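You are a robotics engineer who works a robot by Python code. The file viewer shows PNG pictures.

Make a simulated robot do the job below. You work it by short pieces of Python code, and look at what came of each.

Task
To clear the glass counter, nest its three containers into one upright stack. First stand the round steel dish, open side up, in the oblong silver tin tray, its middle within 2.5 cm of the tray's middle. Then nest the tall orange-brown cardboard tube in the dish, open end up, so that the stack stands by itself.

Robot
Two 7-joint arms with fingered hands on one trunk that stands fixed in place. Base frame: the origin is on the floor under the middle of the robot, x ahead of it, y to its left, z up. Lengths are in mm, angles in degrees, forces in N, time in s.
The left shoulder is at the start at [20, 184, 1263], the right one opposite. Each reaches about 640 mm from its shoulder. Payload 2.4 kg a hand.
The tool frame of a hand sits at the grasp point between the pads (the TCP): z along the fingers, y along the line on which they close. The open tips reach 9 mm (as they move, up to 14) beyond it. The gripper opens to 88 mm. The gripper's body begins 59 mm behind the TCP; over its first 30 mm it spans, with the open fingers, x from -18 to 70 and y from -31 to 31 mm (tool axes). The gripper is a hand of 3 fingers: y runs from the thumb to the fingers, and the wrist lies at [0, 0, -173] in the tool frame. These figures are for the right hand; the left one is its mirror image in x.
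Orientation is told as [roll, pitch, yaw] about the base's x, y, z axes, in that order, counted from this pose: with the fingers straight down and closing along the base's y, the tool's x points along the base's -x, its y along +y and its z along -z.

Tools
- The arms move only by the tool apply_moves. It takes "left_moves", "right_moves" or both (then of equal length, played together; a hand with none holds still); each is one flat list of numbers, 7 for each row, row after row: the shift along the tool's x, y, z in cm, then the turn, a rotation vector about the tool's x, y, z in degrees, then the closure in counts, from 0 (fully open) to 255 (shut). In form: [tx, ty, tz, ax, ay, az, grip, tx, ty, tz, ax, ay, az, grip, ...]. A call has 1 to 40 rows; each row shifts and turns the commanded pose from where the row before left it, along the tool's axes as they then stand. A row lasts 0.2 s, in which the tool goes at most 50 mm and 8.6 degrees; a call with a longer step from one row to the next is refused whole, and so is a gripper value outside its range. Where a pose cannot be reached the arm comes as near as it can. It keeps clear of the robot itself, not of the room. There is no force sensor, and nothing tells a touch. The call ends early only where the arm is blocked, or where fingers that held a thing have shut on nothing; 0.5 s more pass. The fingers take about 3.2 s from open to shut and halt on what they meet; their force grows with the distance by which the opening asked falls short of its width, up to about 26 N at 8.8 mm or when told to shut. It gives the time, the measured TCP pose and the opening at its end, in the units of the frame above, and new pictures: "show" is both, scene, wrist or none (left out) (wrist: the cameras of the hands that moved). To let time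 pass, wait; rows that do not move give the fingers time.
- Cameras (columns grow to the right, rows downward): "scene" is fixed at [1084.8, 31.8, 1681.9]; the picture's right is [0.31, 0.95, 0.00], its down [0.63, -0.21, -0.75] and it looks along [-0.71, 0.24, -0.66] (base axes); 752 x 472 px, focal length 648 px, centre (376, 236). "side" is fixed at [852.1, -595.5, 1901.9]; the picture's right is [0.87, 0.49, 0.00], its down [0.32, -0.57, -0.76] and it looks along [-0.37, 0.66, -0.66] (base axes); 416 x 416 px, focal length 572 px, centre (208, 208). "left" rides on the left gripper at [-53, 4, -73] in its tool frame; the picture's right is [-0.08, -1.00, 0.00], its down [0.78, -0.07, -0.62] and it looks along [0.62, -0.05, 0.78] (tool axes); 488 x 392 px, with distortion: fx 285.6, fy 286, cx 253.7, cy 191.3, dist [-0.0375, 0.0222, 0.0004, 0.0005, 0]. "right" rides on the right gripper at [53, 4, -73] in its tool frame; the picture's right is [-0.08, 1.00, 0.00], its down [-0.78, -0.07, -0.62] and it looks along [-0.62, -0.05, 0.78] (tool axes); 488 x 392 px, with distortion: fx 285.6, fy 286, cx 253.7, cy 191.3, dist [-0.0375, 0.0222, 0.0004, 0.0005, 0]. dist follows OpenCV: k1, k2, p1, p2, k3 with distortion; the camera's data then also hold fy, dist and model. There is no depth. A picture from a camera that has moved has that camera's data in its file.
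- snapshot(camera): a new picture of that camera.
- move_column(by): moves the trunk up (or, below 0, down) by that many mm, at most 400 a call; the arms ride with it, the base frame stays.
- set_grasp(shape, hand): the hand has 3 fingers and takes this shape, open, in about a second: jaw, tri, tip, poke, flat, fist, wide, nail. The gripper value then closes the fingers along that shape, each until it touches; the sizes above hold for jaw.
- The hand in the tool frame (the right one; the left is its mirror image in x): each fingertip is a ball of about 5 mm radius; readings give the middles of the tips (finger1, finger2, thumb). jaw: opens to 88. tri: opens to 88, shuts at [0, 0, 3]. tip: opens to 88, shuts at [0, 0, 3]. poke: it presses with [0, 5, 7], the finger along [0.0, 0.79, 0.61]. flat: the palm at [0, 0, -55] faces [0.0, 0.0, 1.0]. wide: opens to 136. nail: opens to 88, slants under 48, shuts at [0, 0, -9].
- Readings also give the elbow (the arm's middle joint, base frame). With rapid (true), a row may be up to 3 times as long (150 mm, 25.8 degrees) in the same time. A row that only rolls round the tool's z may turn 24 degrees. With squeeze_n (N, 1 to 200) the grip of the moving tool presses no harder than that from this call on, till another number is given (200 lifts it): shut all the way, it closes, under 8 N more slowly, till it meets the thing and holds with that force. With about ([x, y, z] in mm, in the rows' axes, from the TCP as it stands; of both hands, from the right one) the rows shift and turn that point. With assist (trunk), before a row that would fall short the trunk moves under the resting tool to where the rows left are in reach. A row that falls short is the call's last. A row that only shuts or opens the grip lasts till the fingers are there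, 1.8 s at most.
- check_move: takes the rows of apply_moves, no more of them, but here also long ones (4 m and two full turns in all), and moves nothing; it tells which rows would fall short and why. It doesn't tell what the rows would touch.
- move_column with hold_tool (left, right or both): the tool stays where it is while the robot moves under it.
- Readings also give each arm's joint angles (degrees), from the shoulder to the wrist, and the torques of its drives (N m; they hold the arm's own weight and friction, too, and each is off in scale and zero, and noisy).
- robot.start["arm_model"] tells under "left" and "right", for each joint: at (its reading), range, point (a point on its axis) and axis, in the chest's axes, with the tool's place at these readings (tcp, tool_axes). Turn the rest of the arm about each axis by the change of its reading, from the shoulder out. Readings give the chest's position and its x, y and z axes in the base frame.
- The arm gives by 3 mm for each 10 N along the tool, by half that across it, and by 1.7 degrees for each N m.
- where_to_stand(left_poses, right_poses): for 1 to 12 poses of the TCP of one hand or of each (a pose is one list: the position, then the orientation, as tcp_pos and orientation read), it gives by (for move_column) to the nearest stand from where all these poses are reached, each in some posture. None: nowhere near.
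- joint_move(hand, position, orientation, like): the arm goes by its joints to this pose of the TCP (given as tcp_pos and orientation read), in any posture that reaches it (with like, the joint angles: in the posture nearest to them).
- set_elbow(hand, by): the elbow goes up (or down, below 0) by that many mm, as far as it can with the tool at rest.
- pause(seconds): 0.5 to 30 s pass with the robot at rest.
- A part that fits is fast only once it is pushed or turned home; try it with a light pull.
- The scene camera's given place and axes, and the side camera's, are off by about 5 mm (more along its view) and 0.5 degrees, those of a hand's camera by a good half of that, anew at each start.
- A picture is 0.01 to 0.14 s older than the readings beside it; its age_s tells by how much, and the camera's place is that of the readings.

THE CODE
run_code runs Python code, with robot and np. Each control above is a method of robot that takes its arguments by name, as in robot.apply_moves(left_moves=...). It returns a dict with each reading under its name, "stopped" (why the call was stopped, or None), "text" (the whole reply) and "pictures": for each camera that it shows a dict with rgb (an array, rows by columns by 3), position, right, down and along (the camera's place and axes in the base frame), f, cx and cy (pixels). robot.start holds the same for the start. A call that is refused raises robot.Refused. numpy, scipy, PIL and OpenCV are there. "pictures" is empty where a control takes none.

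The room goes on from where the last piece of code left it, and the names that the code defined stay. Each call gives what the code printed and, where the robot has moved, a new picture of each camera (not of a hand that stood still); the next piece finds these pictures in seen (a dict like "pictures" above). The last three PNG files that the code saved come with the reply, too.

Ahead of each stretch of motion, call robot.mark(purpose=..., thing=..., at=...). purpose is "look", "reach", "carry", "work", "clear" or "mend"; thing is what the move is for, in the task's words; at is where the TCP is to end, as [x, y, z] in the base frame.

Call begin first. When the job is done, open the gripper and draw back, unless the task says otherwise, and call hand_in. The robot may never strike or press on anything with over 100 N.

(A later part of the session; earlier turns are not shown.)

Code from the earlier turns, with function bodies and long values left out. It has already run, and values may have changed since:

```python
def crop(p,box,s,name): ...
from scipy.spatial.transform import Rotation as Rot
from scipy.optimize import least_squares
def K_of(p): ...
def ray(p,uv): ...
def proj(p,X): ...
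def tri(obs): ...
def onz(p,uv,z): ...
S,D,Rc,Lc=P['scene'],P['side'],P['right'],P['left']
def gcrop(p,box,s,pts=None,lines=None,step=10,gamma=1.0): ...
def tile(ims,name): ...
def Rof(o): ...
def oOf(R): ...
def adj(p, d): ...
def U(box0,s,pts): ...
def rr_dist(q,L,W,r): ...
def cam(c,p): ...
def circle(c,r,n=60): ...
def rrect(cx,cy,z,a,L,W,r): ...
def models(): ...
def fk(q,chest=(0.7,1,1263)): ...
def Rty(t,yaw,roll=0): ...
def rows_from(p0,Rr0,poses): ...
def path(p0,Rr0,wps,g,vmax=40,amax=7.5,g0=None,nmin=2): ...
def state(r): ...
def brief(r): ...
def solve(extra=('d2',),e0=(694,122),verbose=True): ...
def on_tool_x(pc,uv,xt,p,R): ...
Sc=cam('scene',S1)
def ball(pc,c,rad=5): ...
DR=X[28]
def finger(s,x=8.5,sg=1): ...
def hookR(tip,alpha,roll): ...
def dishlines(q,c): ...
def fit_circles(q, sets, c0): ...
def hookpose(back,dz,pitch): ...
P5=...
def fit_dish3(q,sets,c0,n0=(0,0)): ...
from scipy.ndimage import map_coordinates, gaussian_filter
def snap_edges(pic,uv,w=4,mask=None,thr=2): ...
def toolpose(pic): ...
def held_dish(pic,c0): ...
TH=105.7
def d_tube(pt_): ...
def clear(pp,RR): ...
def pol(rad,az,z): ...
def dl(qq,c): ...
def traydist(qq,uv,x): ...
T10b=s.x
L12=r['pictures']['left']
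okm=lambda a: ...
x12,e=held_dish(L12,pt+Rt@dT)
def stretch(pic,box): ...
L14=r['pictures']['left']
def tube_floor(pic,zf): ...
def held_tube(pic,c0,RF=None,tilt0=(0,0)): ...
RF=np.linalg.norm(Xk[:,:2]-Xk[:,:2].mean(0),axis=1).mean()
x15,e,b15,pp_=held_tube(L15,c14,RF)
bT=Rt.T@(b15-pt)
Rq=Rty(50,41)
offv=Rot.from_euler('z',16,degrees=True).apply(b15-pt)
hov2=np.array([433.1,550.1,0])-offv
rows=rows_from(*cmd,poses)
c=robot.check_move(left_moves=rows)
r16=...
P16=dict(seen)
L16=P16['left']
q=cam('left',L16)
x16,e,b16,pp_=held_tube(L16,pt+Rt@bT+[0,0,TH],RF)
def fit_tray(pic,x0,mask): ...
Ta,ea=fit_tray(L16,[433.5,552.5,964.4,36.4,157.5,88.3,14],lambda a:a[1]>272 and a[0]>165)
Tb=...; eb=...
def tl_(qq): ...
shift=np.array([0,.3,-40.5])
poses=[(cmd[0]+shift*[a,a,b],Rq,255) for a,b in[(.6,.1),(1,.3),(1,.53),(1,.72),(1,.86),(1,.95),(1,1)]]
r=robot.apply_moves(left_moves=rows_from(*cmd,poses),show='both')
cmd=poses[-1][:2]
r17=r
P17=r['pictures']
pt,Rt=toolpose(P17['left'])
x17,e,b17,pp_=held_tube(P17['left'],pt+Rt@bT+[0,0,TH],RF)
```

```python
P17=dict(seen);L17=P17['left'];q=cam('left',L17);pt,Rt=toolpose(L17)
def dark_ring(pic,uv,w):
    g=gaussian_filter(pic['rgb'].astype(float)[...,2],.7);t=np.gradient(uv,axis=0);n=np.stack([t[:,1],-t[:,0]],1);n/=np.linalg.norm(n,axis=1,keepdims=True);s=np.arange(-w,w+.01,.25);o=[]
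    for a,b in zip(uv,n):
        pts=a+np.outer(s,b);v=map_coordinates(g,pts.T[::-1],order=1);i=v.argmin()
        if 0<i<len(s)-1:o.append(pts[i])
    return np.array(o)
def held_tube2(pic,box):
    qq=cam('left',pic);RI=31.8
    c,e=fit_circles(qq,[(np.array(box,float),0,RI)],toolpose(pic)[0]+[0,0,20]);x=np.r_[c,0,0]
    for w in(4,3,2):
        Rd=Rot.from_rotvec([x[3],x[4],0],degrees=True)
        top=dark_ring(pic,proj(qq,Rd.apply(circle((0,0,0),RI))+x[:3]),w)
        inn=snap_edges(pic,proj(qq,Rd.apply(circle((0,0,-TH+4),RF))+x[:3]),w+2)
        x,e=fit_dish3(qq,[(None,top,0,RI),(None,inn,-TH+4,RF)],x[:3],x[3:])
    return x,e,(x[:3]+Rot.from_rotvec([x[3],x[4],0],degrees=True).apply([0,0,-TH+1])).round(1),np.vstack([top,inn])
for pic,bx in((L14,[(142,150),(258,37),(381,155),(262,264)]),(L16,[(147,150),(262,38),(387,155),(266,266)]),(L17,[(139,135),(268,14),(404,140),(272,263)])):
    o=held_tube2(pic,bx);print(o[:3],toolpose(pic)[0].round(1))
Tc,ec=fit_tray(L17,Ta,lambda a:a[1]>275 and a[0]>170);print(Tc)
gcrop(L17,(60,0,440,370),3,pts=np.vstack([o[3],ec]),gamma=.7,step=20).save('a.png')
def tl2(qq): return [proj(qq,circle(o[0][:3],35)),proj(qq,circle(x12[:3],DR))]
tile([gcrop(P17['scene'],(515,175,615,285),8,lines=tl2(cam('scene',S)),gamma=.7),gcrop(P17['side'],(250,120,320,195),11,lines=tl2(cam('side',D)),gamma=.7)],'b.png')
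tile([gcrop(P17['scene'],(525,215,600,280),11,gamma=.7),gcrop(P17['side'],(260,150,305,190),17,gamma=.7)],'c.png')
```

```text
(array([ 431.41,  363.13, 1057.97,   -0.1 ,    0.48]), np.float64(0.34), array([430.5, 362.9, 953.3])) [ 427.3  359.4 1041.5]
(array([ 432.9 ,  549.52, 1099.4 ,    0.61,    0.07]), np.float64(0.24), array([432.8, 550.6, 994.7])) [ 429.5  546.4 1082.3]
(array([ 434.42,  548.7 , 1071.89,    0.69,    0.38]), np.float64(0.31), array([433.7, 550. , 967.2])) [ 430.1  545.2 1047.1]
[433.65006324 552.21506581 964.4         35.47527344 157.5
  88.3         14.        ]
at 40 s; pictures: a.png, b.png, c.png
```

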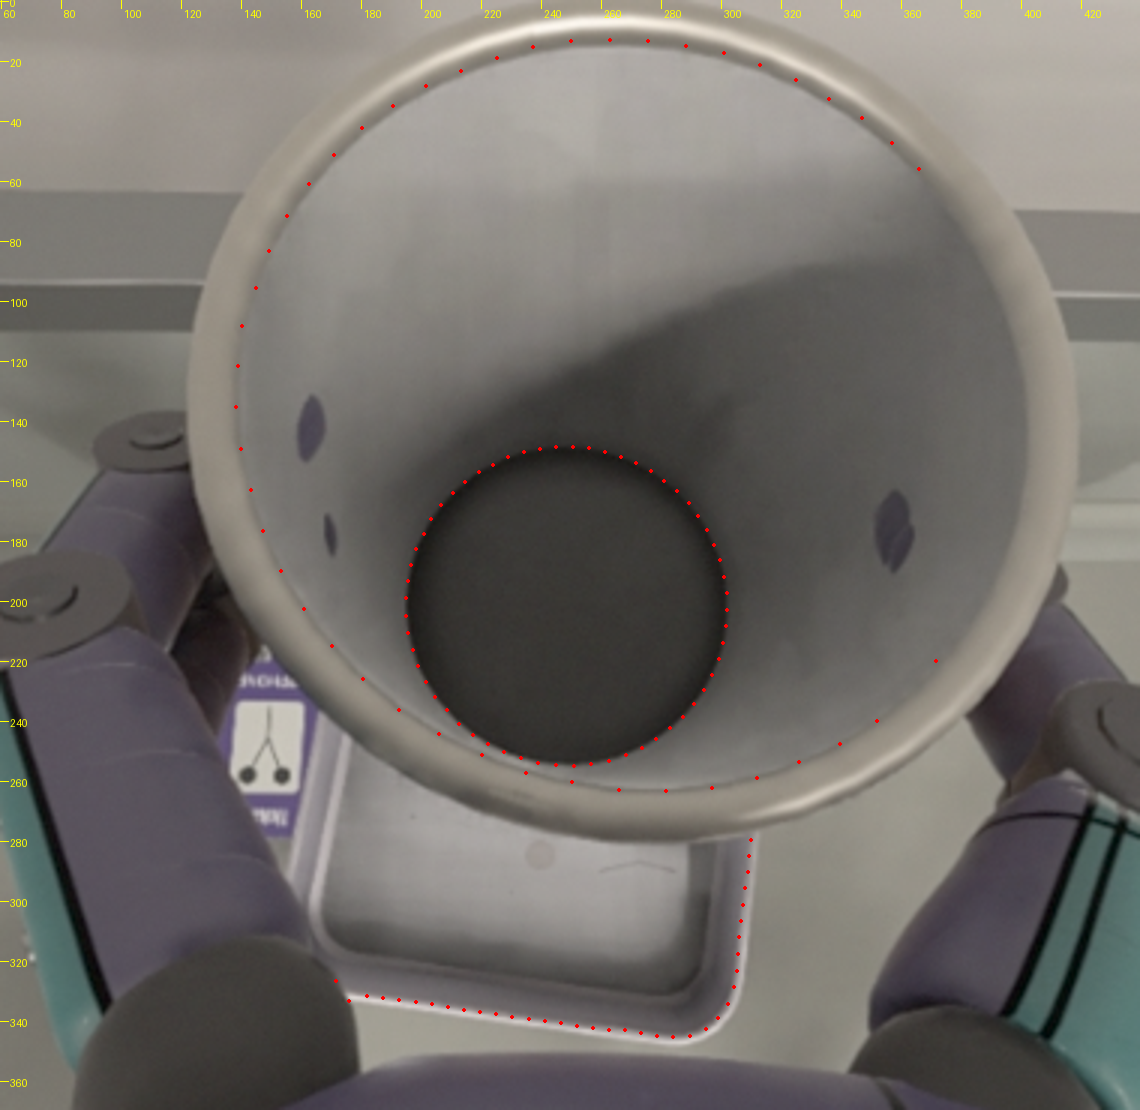

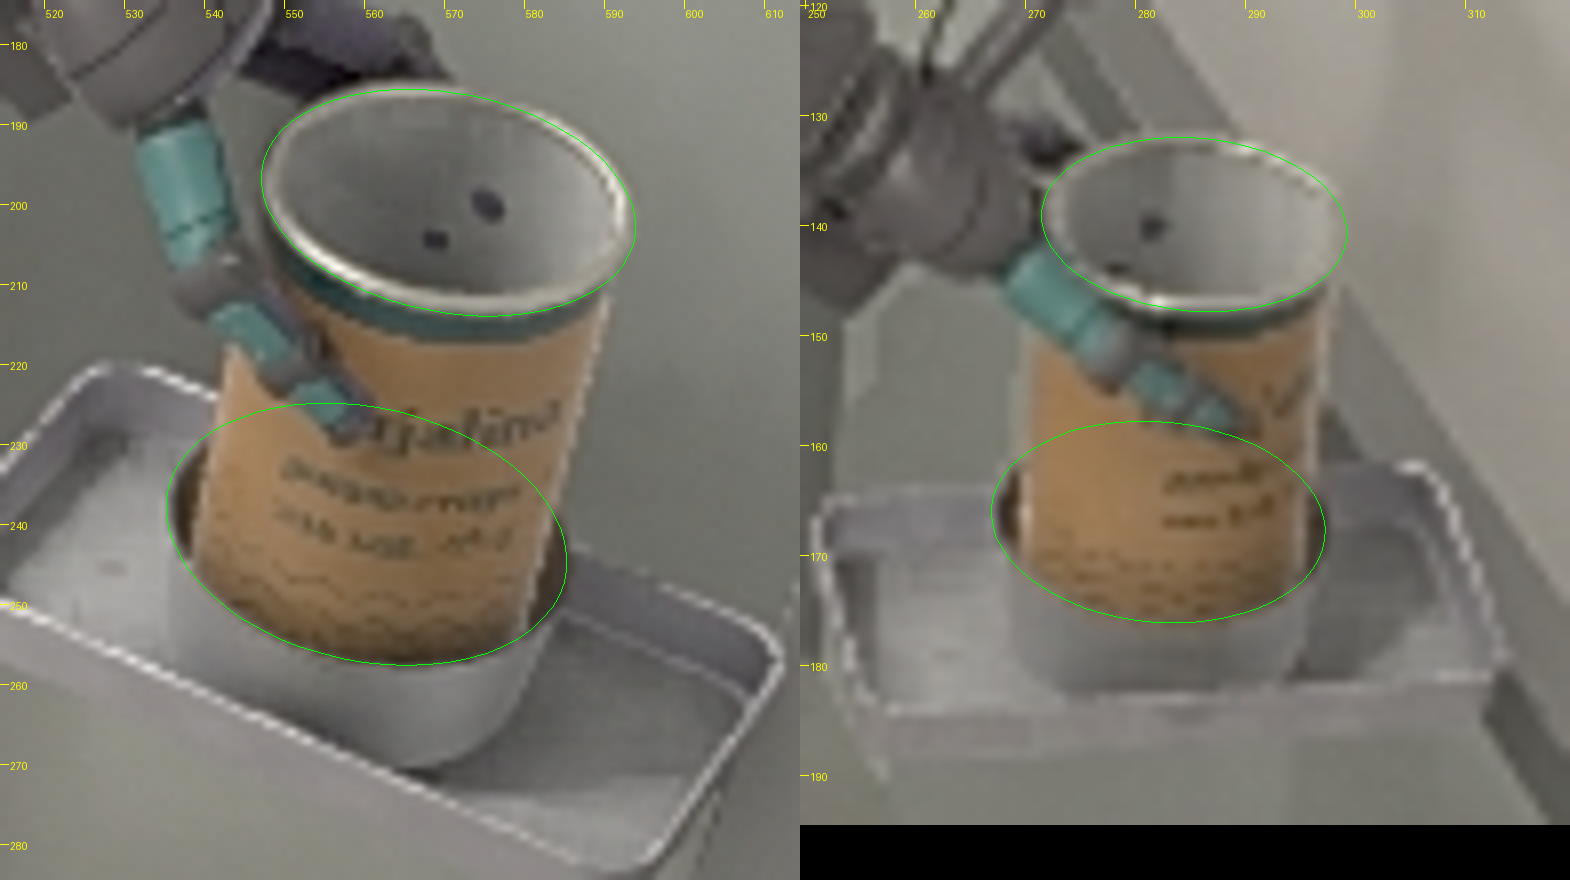

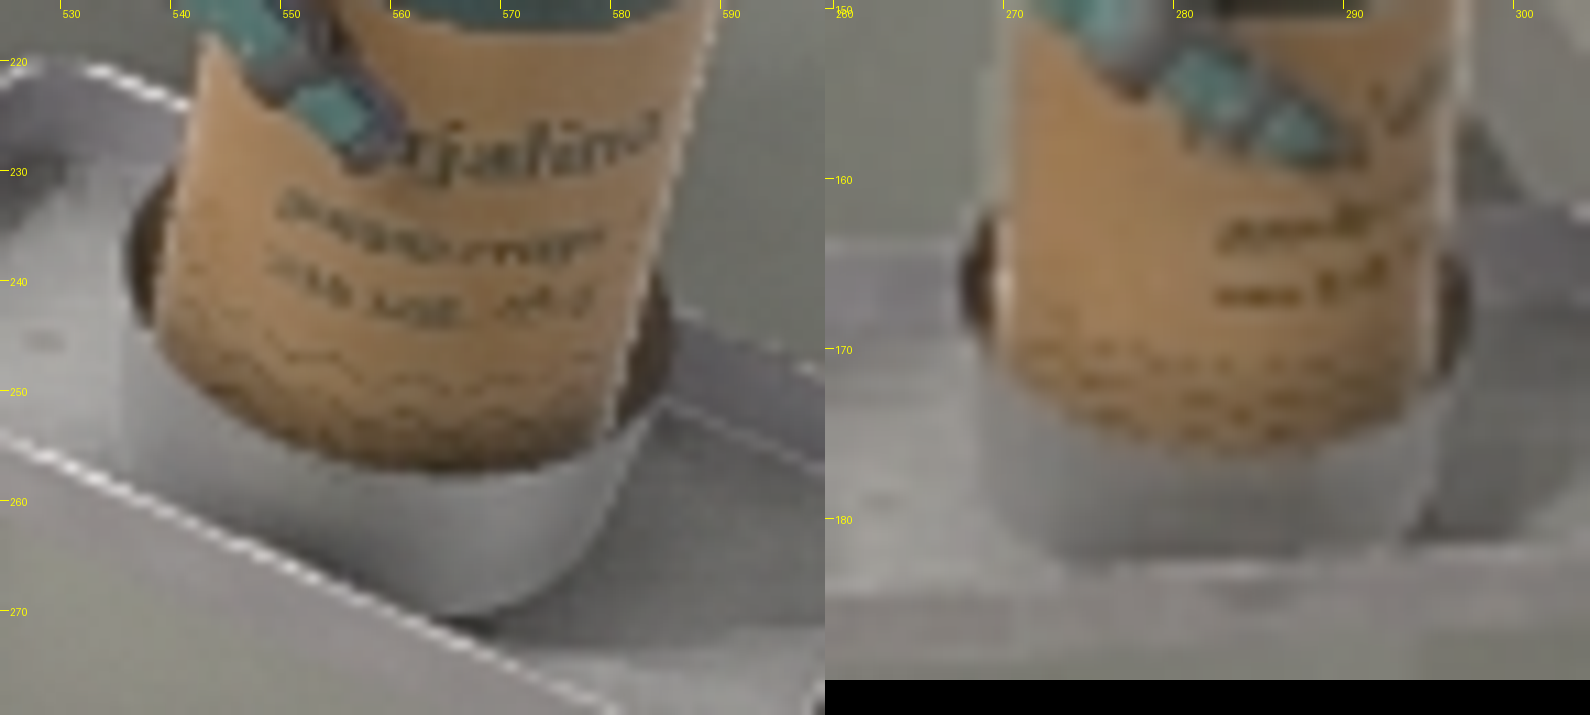

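```python
def jac(qd,chest):
    p0_,R0_,_=fk(qd,chest);J=np.zeros((6,7))
    for i in range(7):
        q2=np.array(qd,float);q2[i]+=.01;p1,R1,_=fk(q2,chest)
        J[:3,i]=(p1-p0_)/1000/np.radians(.01);J[3:,i]=Rot.from_matrix(R1@R0_.T).as_rotvec()/np.radians(.01)
    return J
J=jac(r17['left_joint angles'],r17['chest position']);dt=np.array(r17['left_joint torques'])-r16['left_joint torques']
w=1/np.array([.7,.7,.4,.4,.1,.1,.08]);A=J[:3].T*w[:,None]
Fe=np.linalg.lstsq(A,-dt*w,rcond=None)[0];print('force on hand',Fe.round(1),'+-',np.sqrt(np.diag(np.linalg.inv(A.T@A))).round(1),'resid',(J[:3].T@Fe+dt).round(2))
# wall thickness the hooking finger felt
pic=P5['left'];qq=cam('left',pic);p_,R_=toolpose(pic)
tipc=on_tool_x(qq,[(184.5,180.5)],8.2,p_,R_)[0];jc=on_tool_x(qq,[(140.5,142.5)],-15,p_,R_)[0];jc[0]=8.2
seg=np.array([p_+R_@(tipc+(jc-tipc)*k) for k in np.linspace(0,1,30)])
for ri in(39.8,39,38,37,36,35):
    cc=circle((659.4,128.32,986.88),ri,720);print(ri,np.linalg.norm(seg[:,None]-cc[None],axis=2).min().round(2))
print(seg[0],seg[-1])
```

```text
force on hand [-4.7 -3.5 14. ] +- [1.6 1.2 1.2] resid [ 0.78  0.26  0.28  0.37 -0.01  0.03 -0.02]
39.8 6.32
39 5.85
38 5.27
37 4.68
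36 4.09
35 3.49
[628.52849652 129.52514679 988.15958712] [616.77781637 138.20648317 997.36281378]
at 40 s; pictures: none, as the robot has not moved
```

```python
robot.mark(purpose='clear',thing='cardboard tube',at=[340.,468.,1135.])
up=cmd[0]+[0,0,3.5]
poses=[(up,Rq,255),(up,Rq,0)]
r=robot.apply_moves(left_moves=rows_from(*cmd,poses),show='both');cmd=poses[-1][:2];brief(r);r18=r;P18=r['pictures']
try:
    o=held_tube2(P18['left'],[(139,135),(268,14),(404,140),(272,263)]);print(o[:3],toolpose(P18['left'])[0].round(1));pp_=o[3]
except Exception as ex: print(ex);pp_=None
gcrop(P18['left'],(0,0,488,392),2,pts=pp_,gamma=.7,step=20).save('a.png')
```

```text
{'stopped': None, 'time_s': 41.3, 'left_tcp_pos': [429.8, 546.6, 1045.4], 'left_orientation': [0.1, -50.1, 40.7], 'left_grip_width': 86.6, 'left_shape': 'jaw', 'left_fingertips': [[-8.3, 49.5, 2.9], [7.8, 48.4, 3.3], [0.7, -49.5, 2.3]], 'left_joint angles': [136.1, 23.5, -42.8, 56.8, 29.6, -27.8, 71.9], 'left_joint torques': [7.32, -3.96, -0.57, -2.93, 0.05, 0.21, 0.0], 'left_elbow': [180.2, 296.9, 1183.7], "left joints allow a turn about the tool's z of": [290.0, -110.0], 'chest position': [-0.3, 0.4, 1041.5]}
(array([ 433.33,  549.47, 1069.83,    0.7 ,    0.27]), np.float64(0.53), array([432.8, 550.7, 965.1])) [ 429.1  546.  1044.1]
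at 41 s; pictures: scene, left, side, a.png
```

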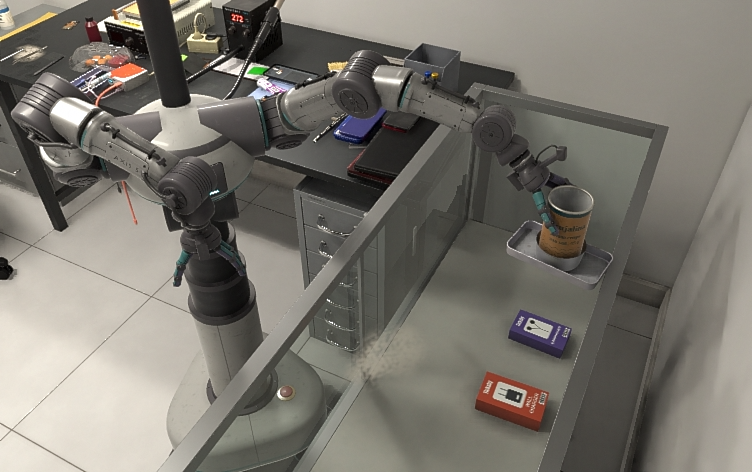

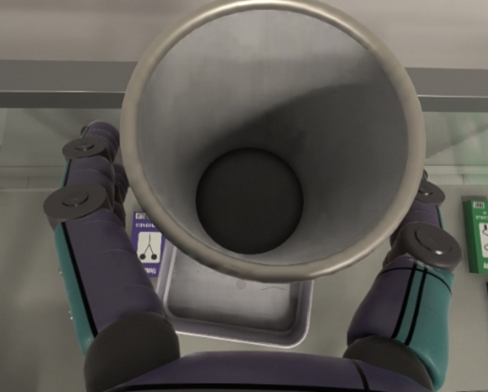

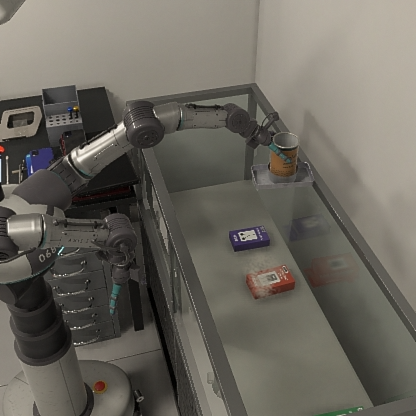

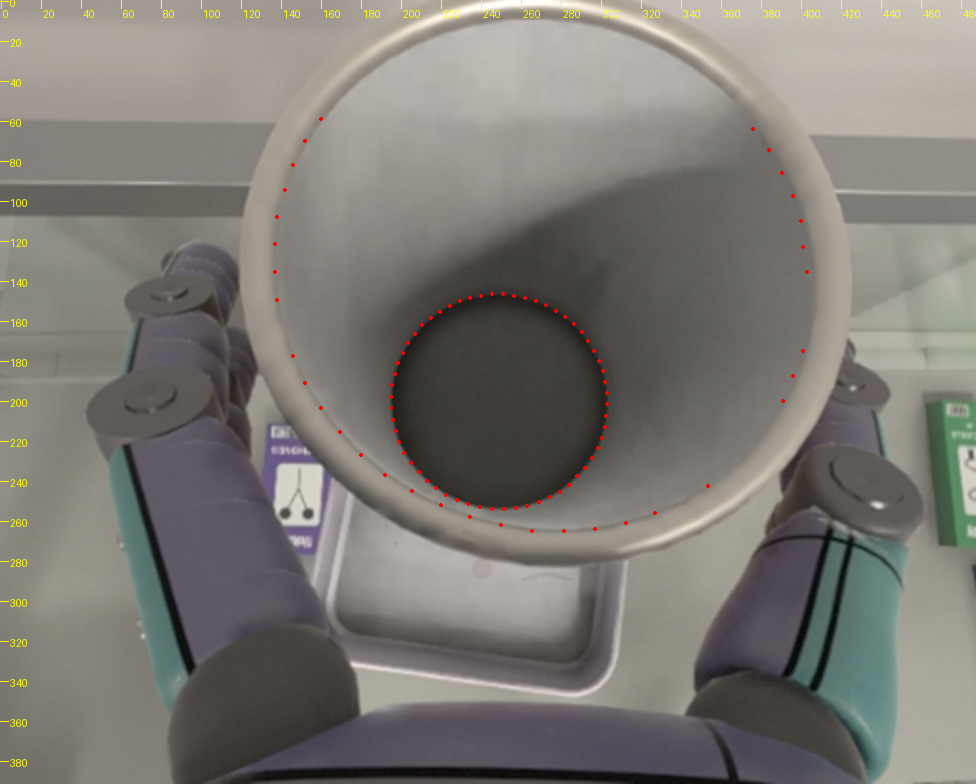

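```python
end=cmd[0]-Rq[:,2]*150
robot.mark(purpose='clear',thing='cardboard tube',at=[float(v) for v in end.round()])
poses=path(cmd[0],cmd[1],[(end,Rq)],0,vmax=24)
rows=rows_from(*cmd,poses);c=robot.check_move(left_moves=rows);print(c['text'])
if 'every row is in reach' in c['text']:
    r=robot.apply_moves(left_moves=rows);cmd=poses[-1][:2];brief(r);r19=r
```

```text
every row is in reach
left fingertips at the last pose, as now bent (base frame): [[317.0, 512.0, 1146.0], [310.0, 505.0, 1133.0], [378.0, 434.0, 1140.0]]
{'stopped': None, 'time_s': 43.3, 'left_tcp_pos': [342.8, 470.7, 1141.3], 'left_orientation': [0.0, -50.1, 40.9], 'left_grip_width': 86.7, 'left_shape': 'jaw', 'left_fingertips': [[-8.3, 49.5, 2.9], [7.8, 48.4, 3.3], [0.7, -49.5, 2.3]], 'left_joint angles': [164.2, 2.1, -50.3, 88.7, 26.7, -31.1, 69.5], 'left_joint torques': [5.0, -2.54, -0.86, -3.04, -0.04, 0.13, -0.07], 'left_elbow': [100.8, 213.3, 1264.1], "left joints allow a turn about the tool's z of": [250.0, -130.0], 'chest position': [-0.4, 0.4, 1041.5]}
at 43 s; pictures: scene, left, side
```

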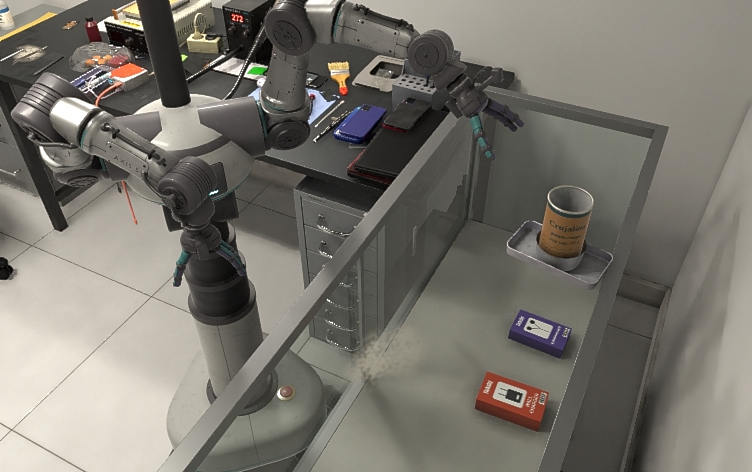

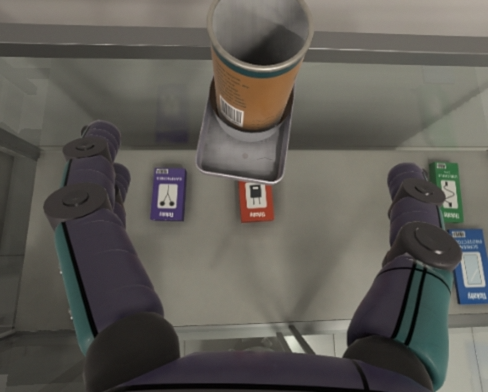

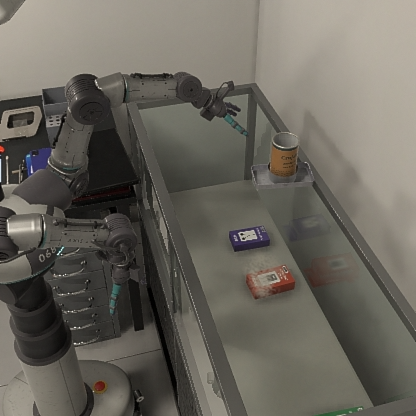

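```python
PF=dict(seen)
def allm(qq): return [proj(qq,circle((433.8,549.2,1072),35)),proj(qq,circle(x12[:3],DR)),proj(qq,rrect(433.2,552.3,964.4,35.5,157,87,14))]
tile([gcrop(PF['scene'],(495,175,620,295),6,lines=allm(cam('scene',S)),gamma=.7),gcrop(PF['left'],(180,0,330,195),4,lines=allm(cam('left',PF['left'])),gamma=.7,step=20)],'a.png')
print('dish-tray mm',np.linalg.norm(x12[:2]-[433.2,552.3]),'tray moved',np.linalg.norm(T10b[:2]-[433.2,552.3]))
```

```text
dish-tray mm 2.3455916098075664 tray moved 3.3032224965187154
at 43 s; pictures: a.png
```

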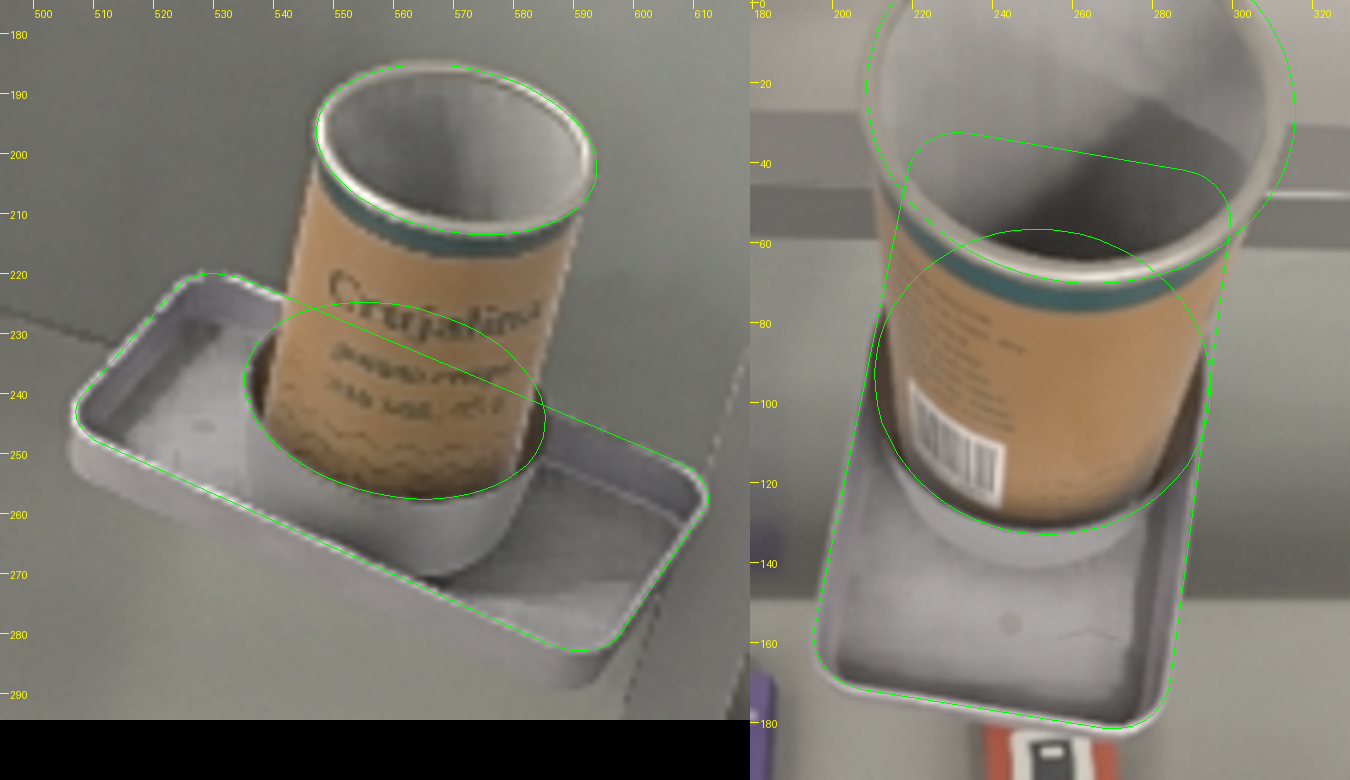

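Request:
hand_in()

```text
Handed in.
```

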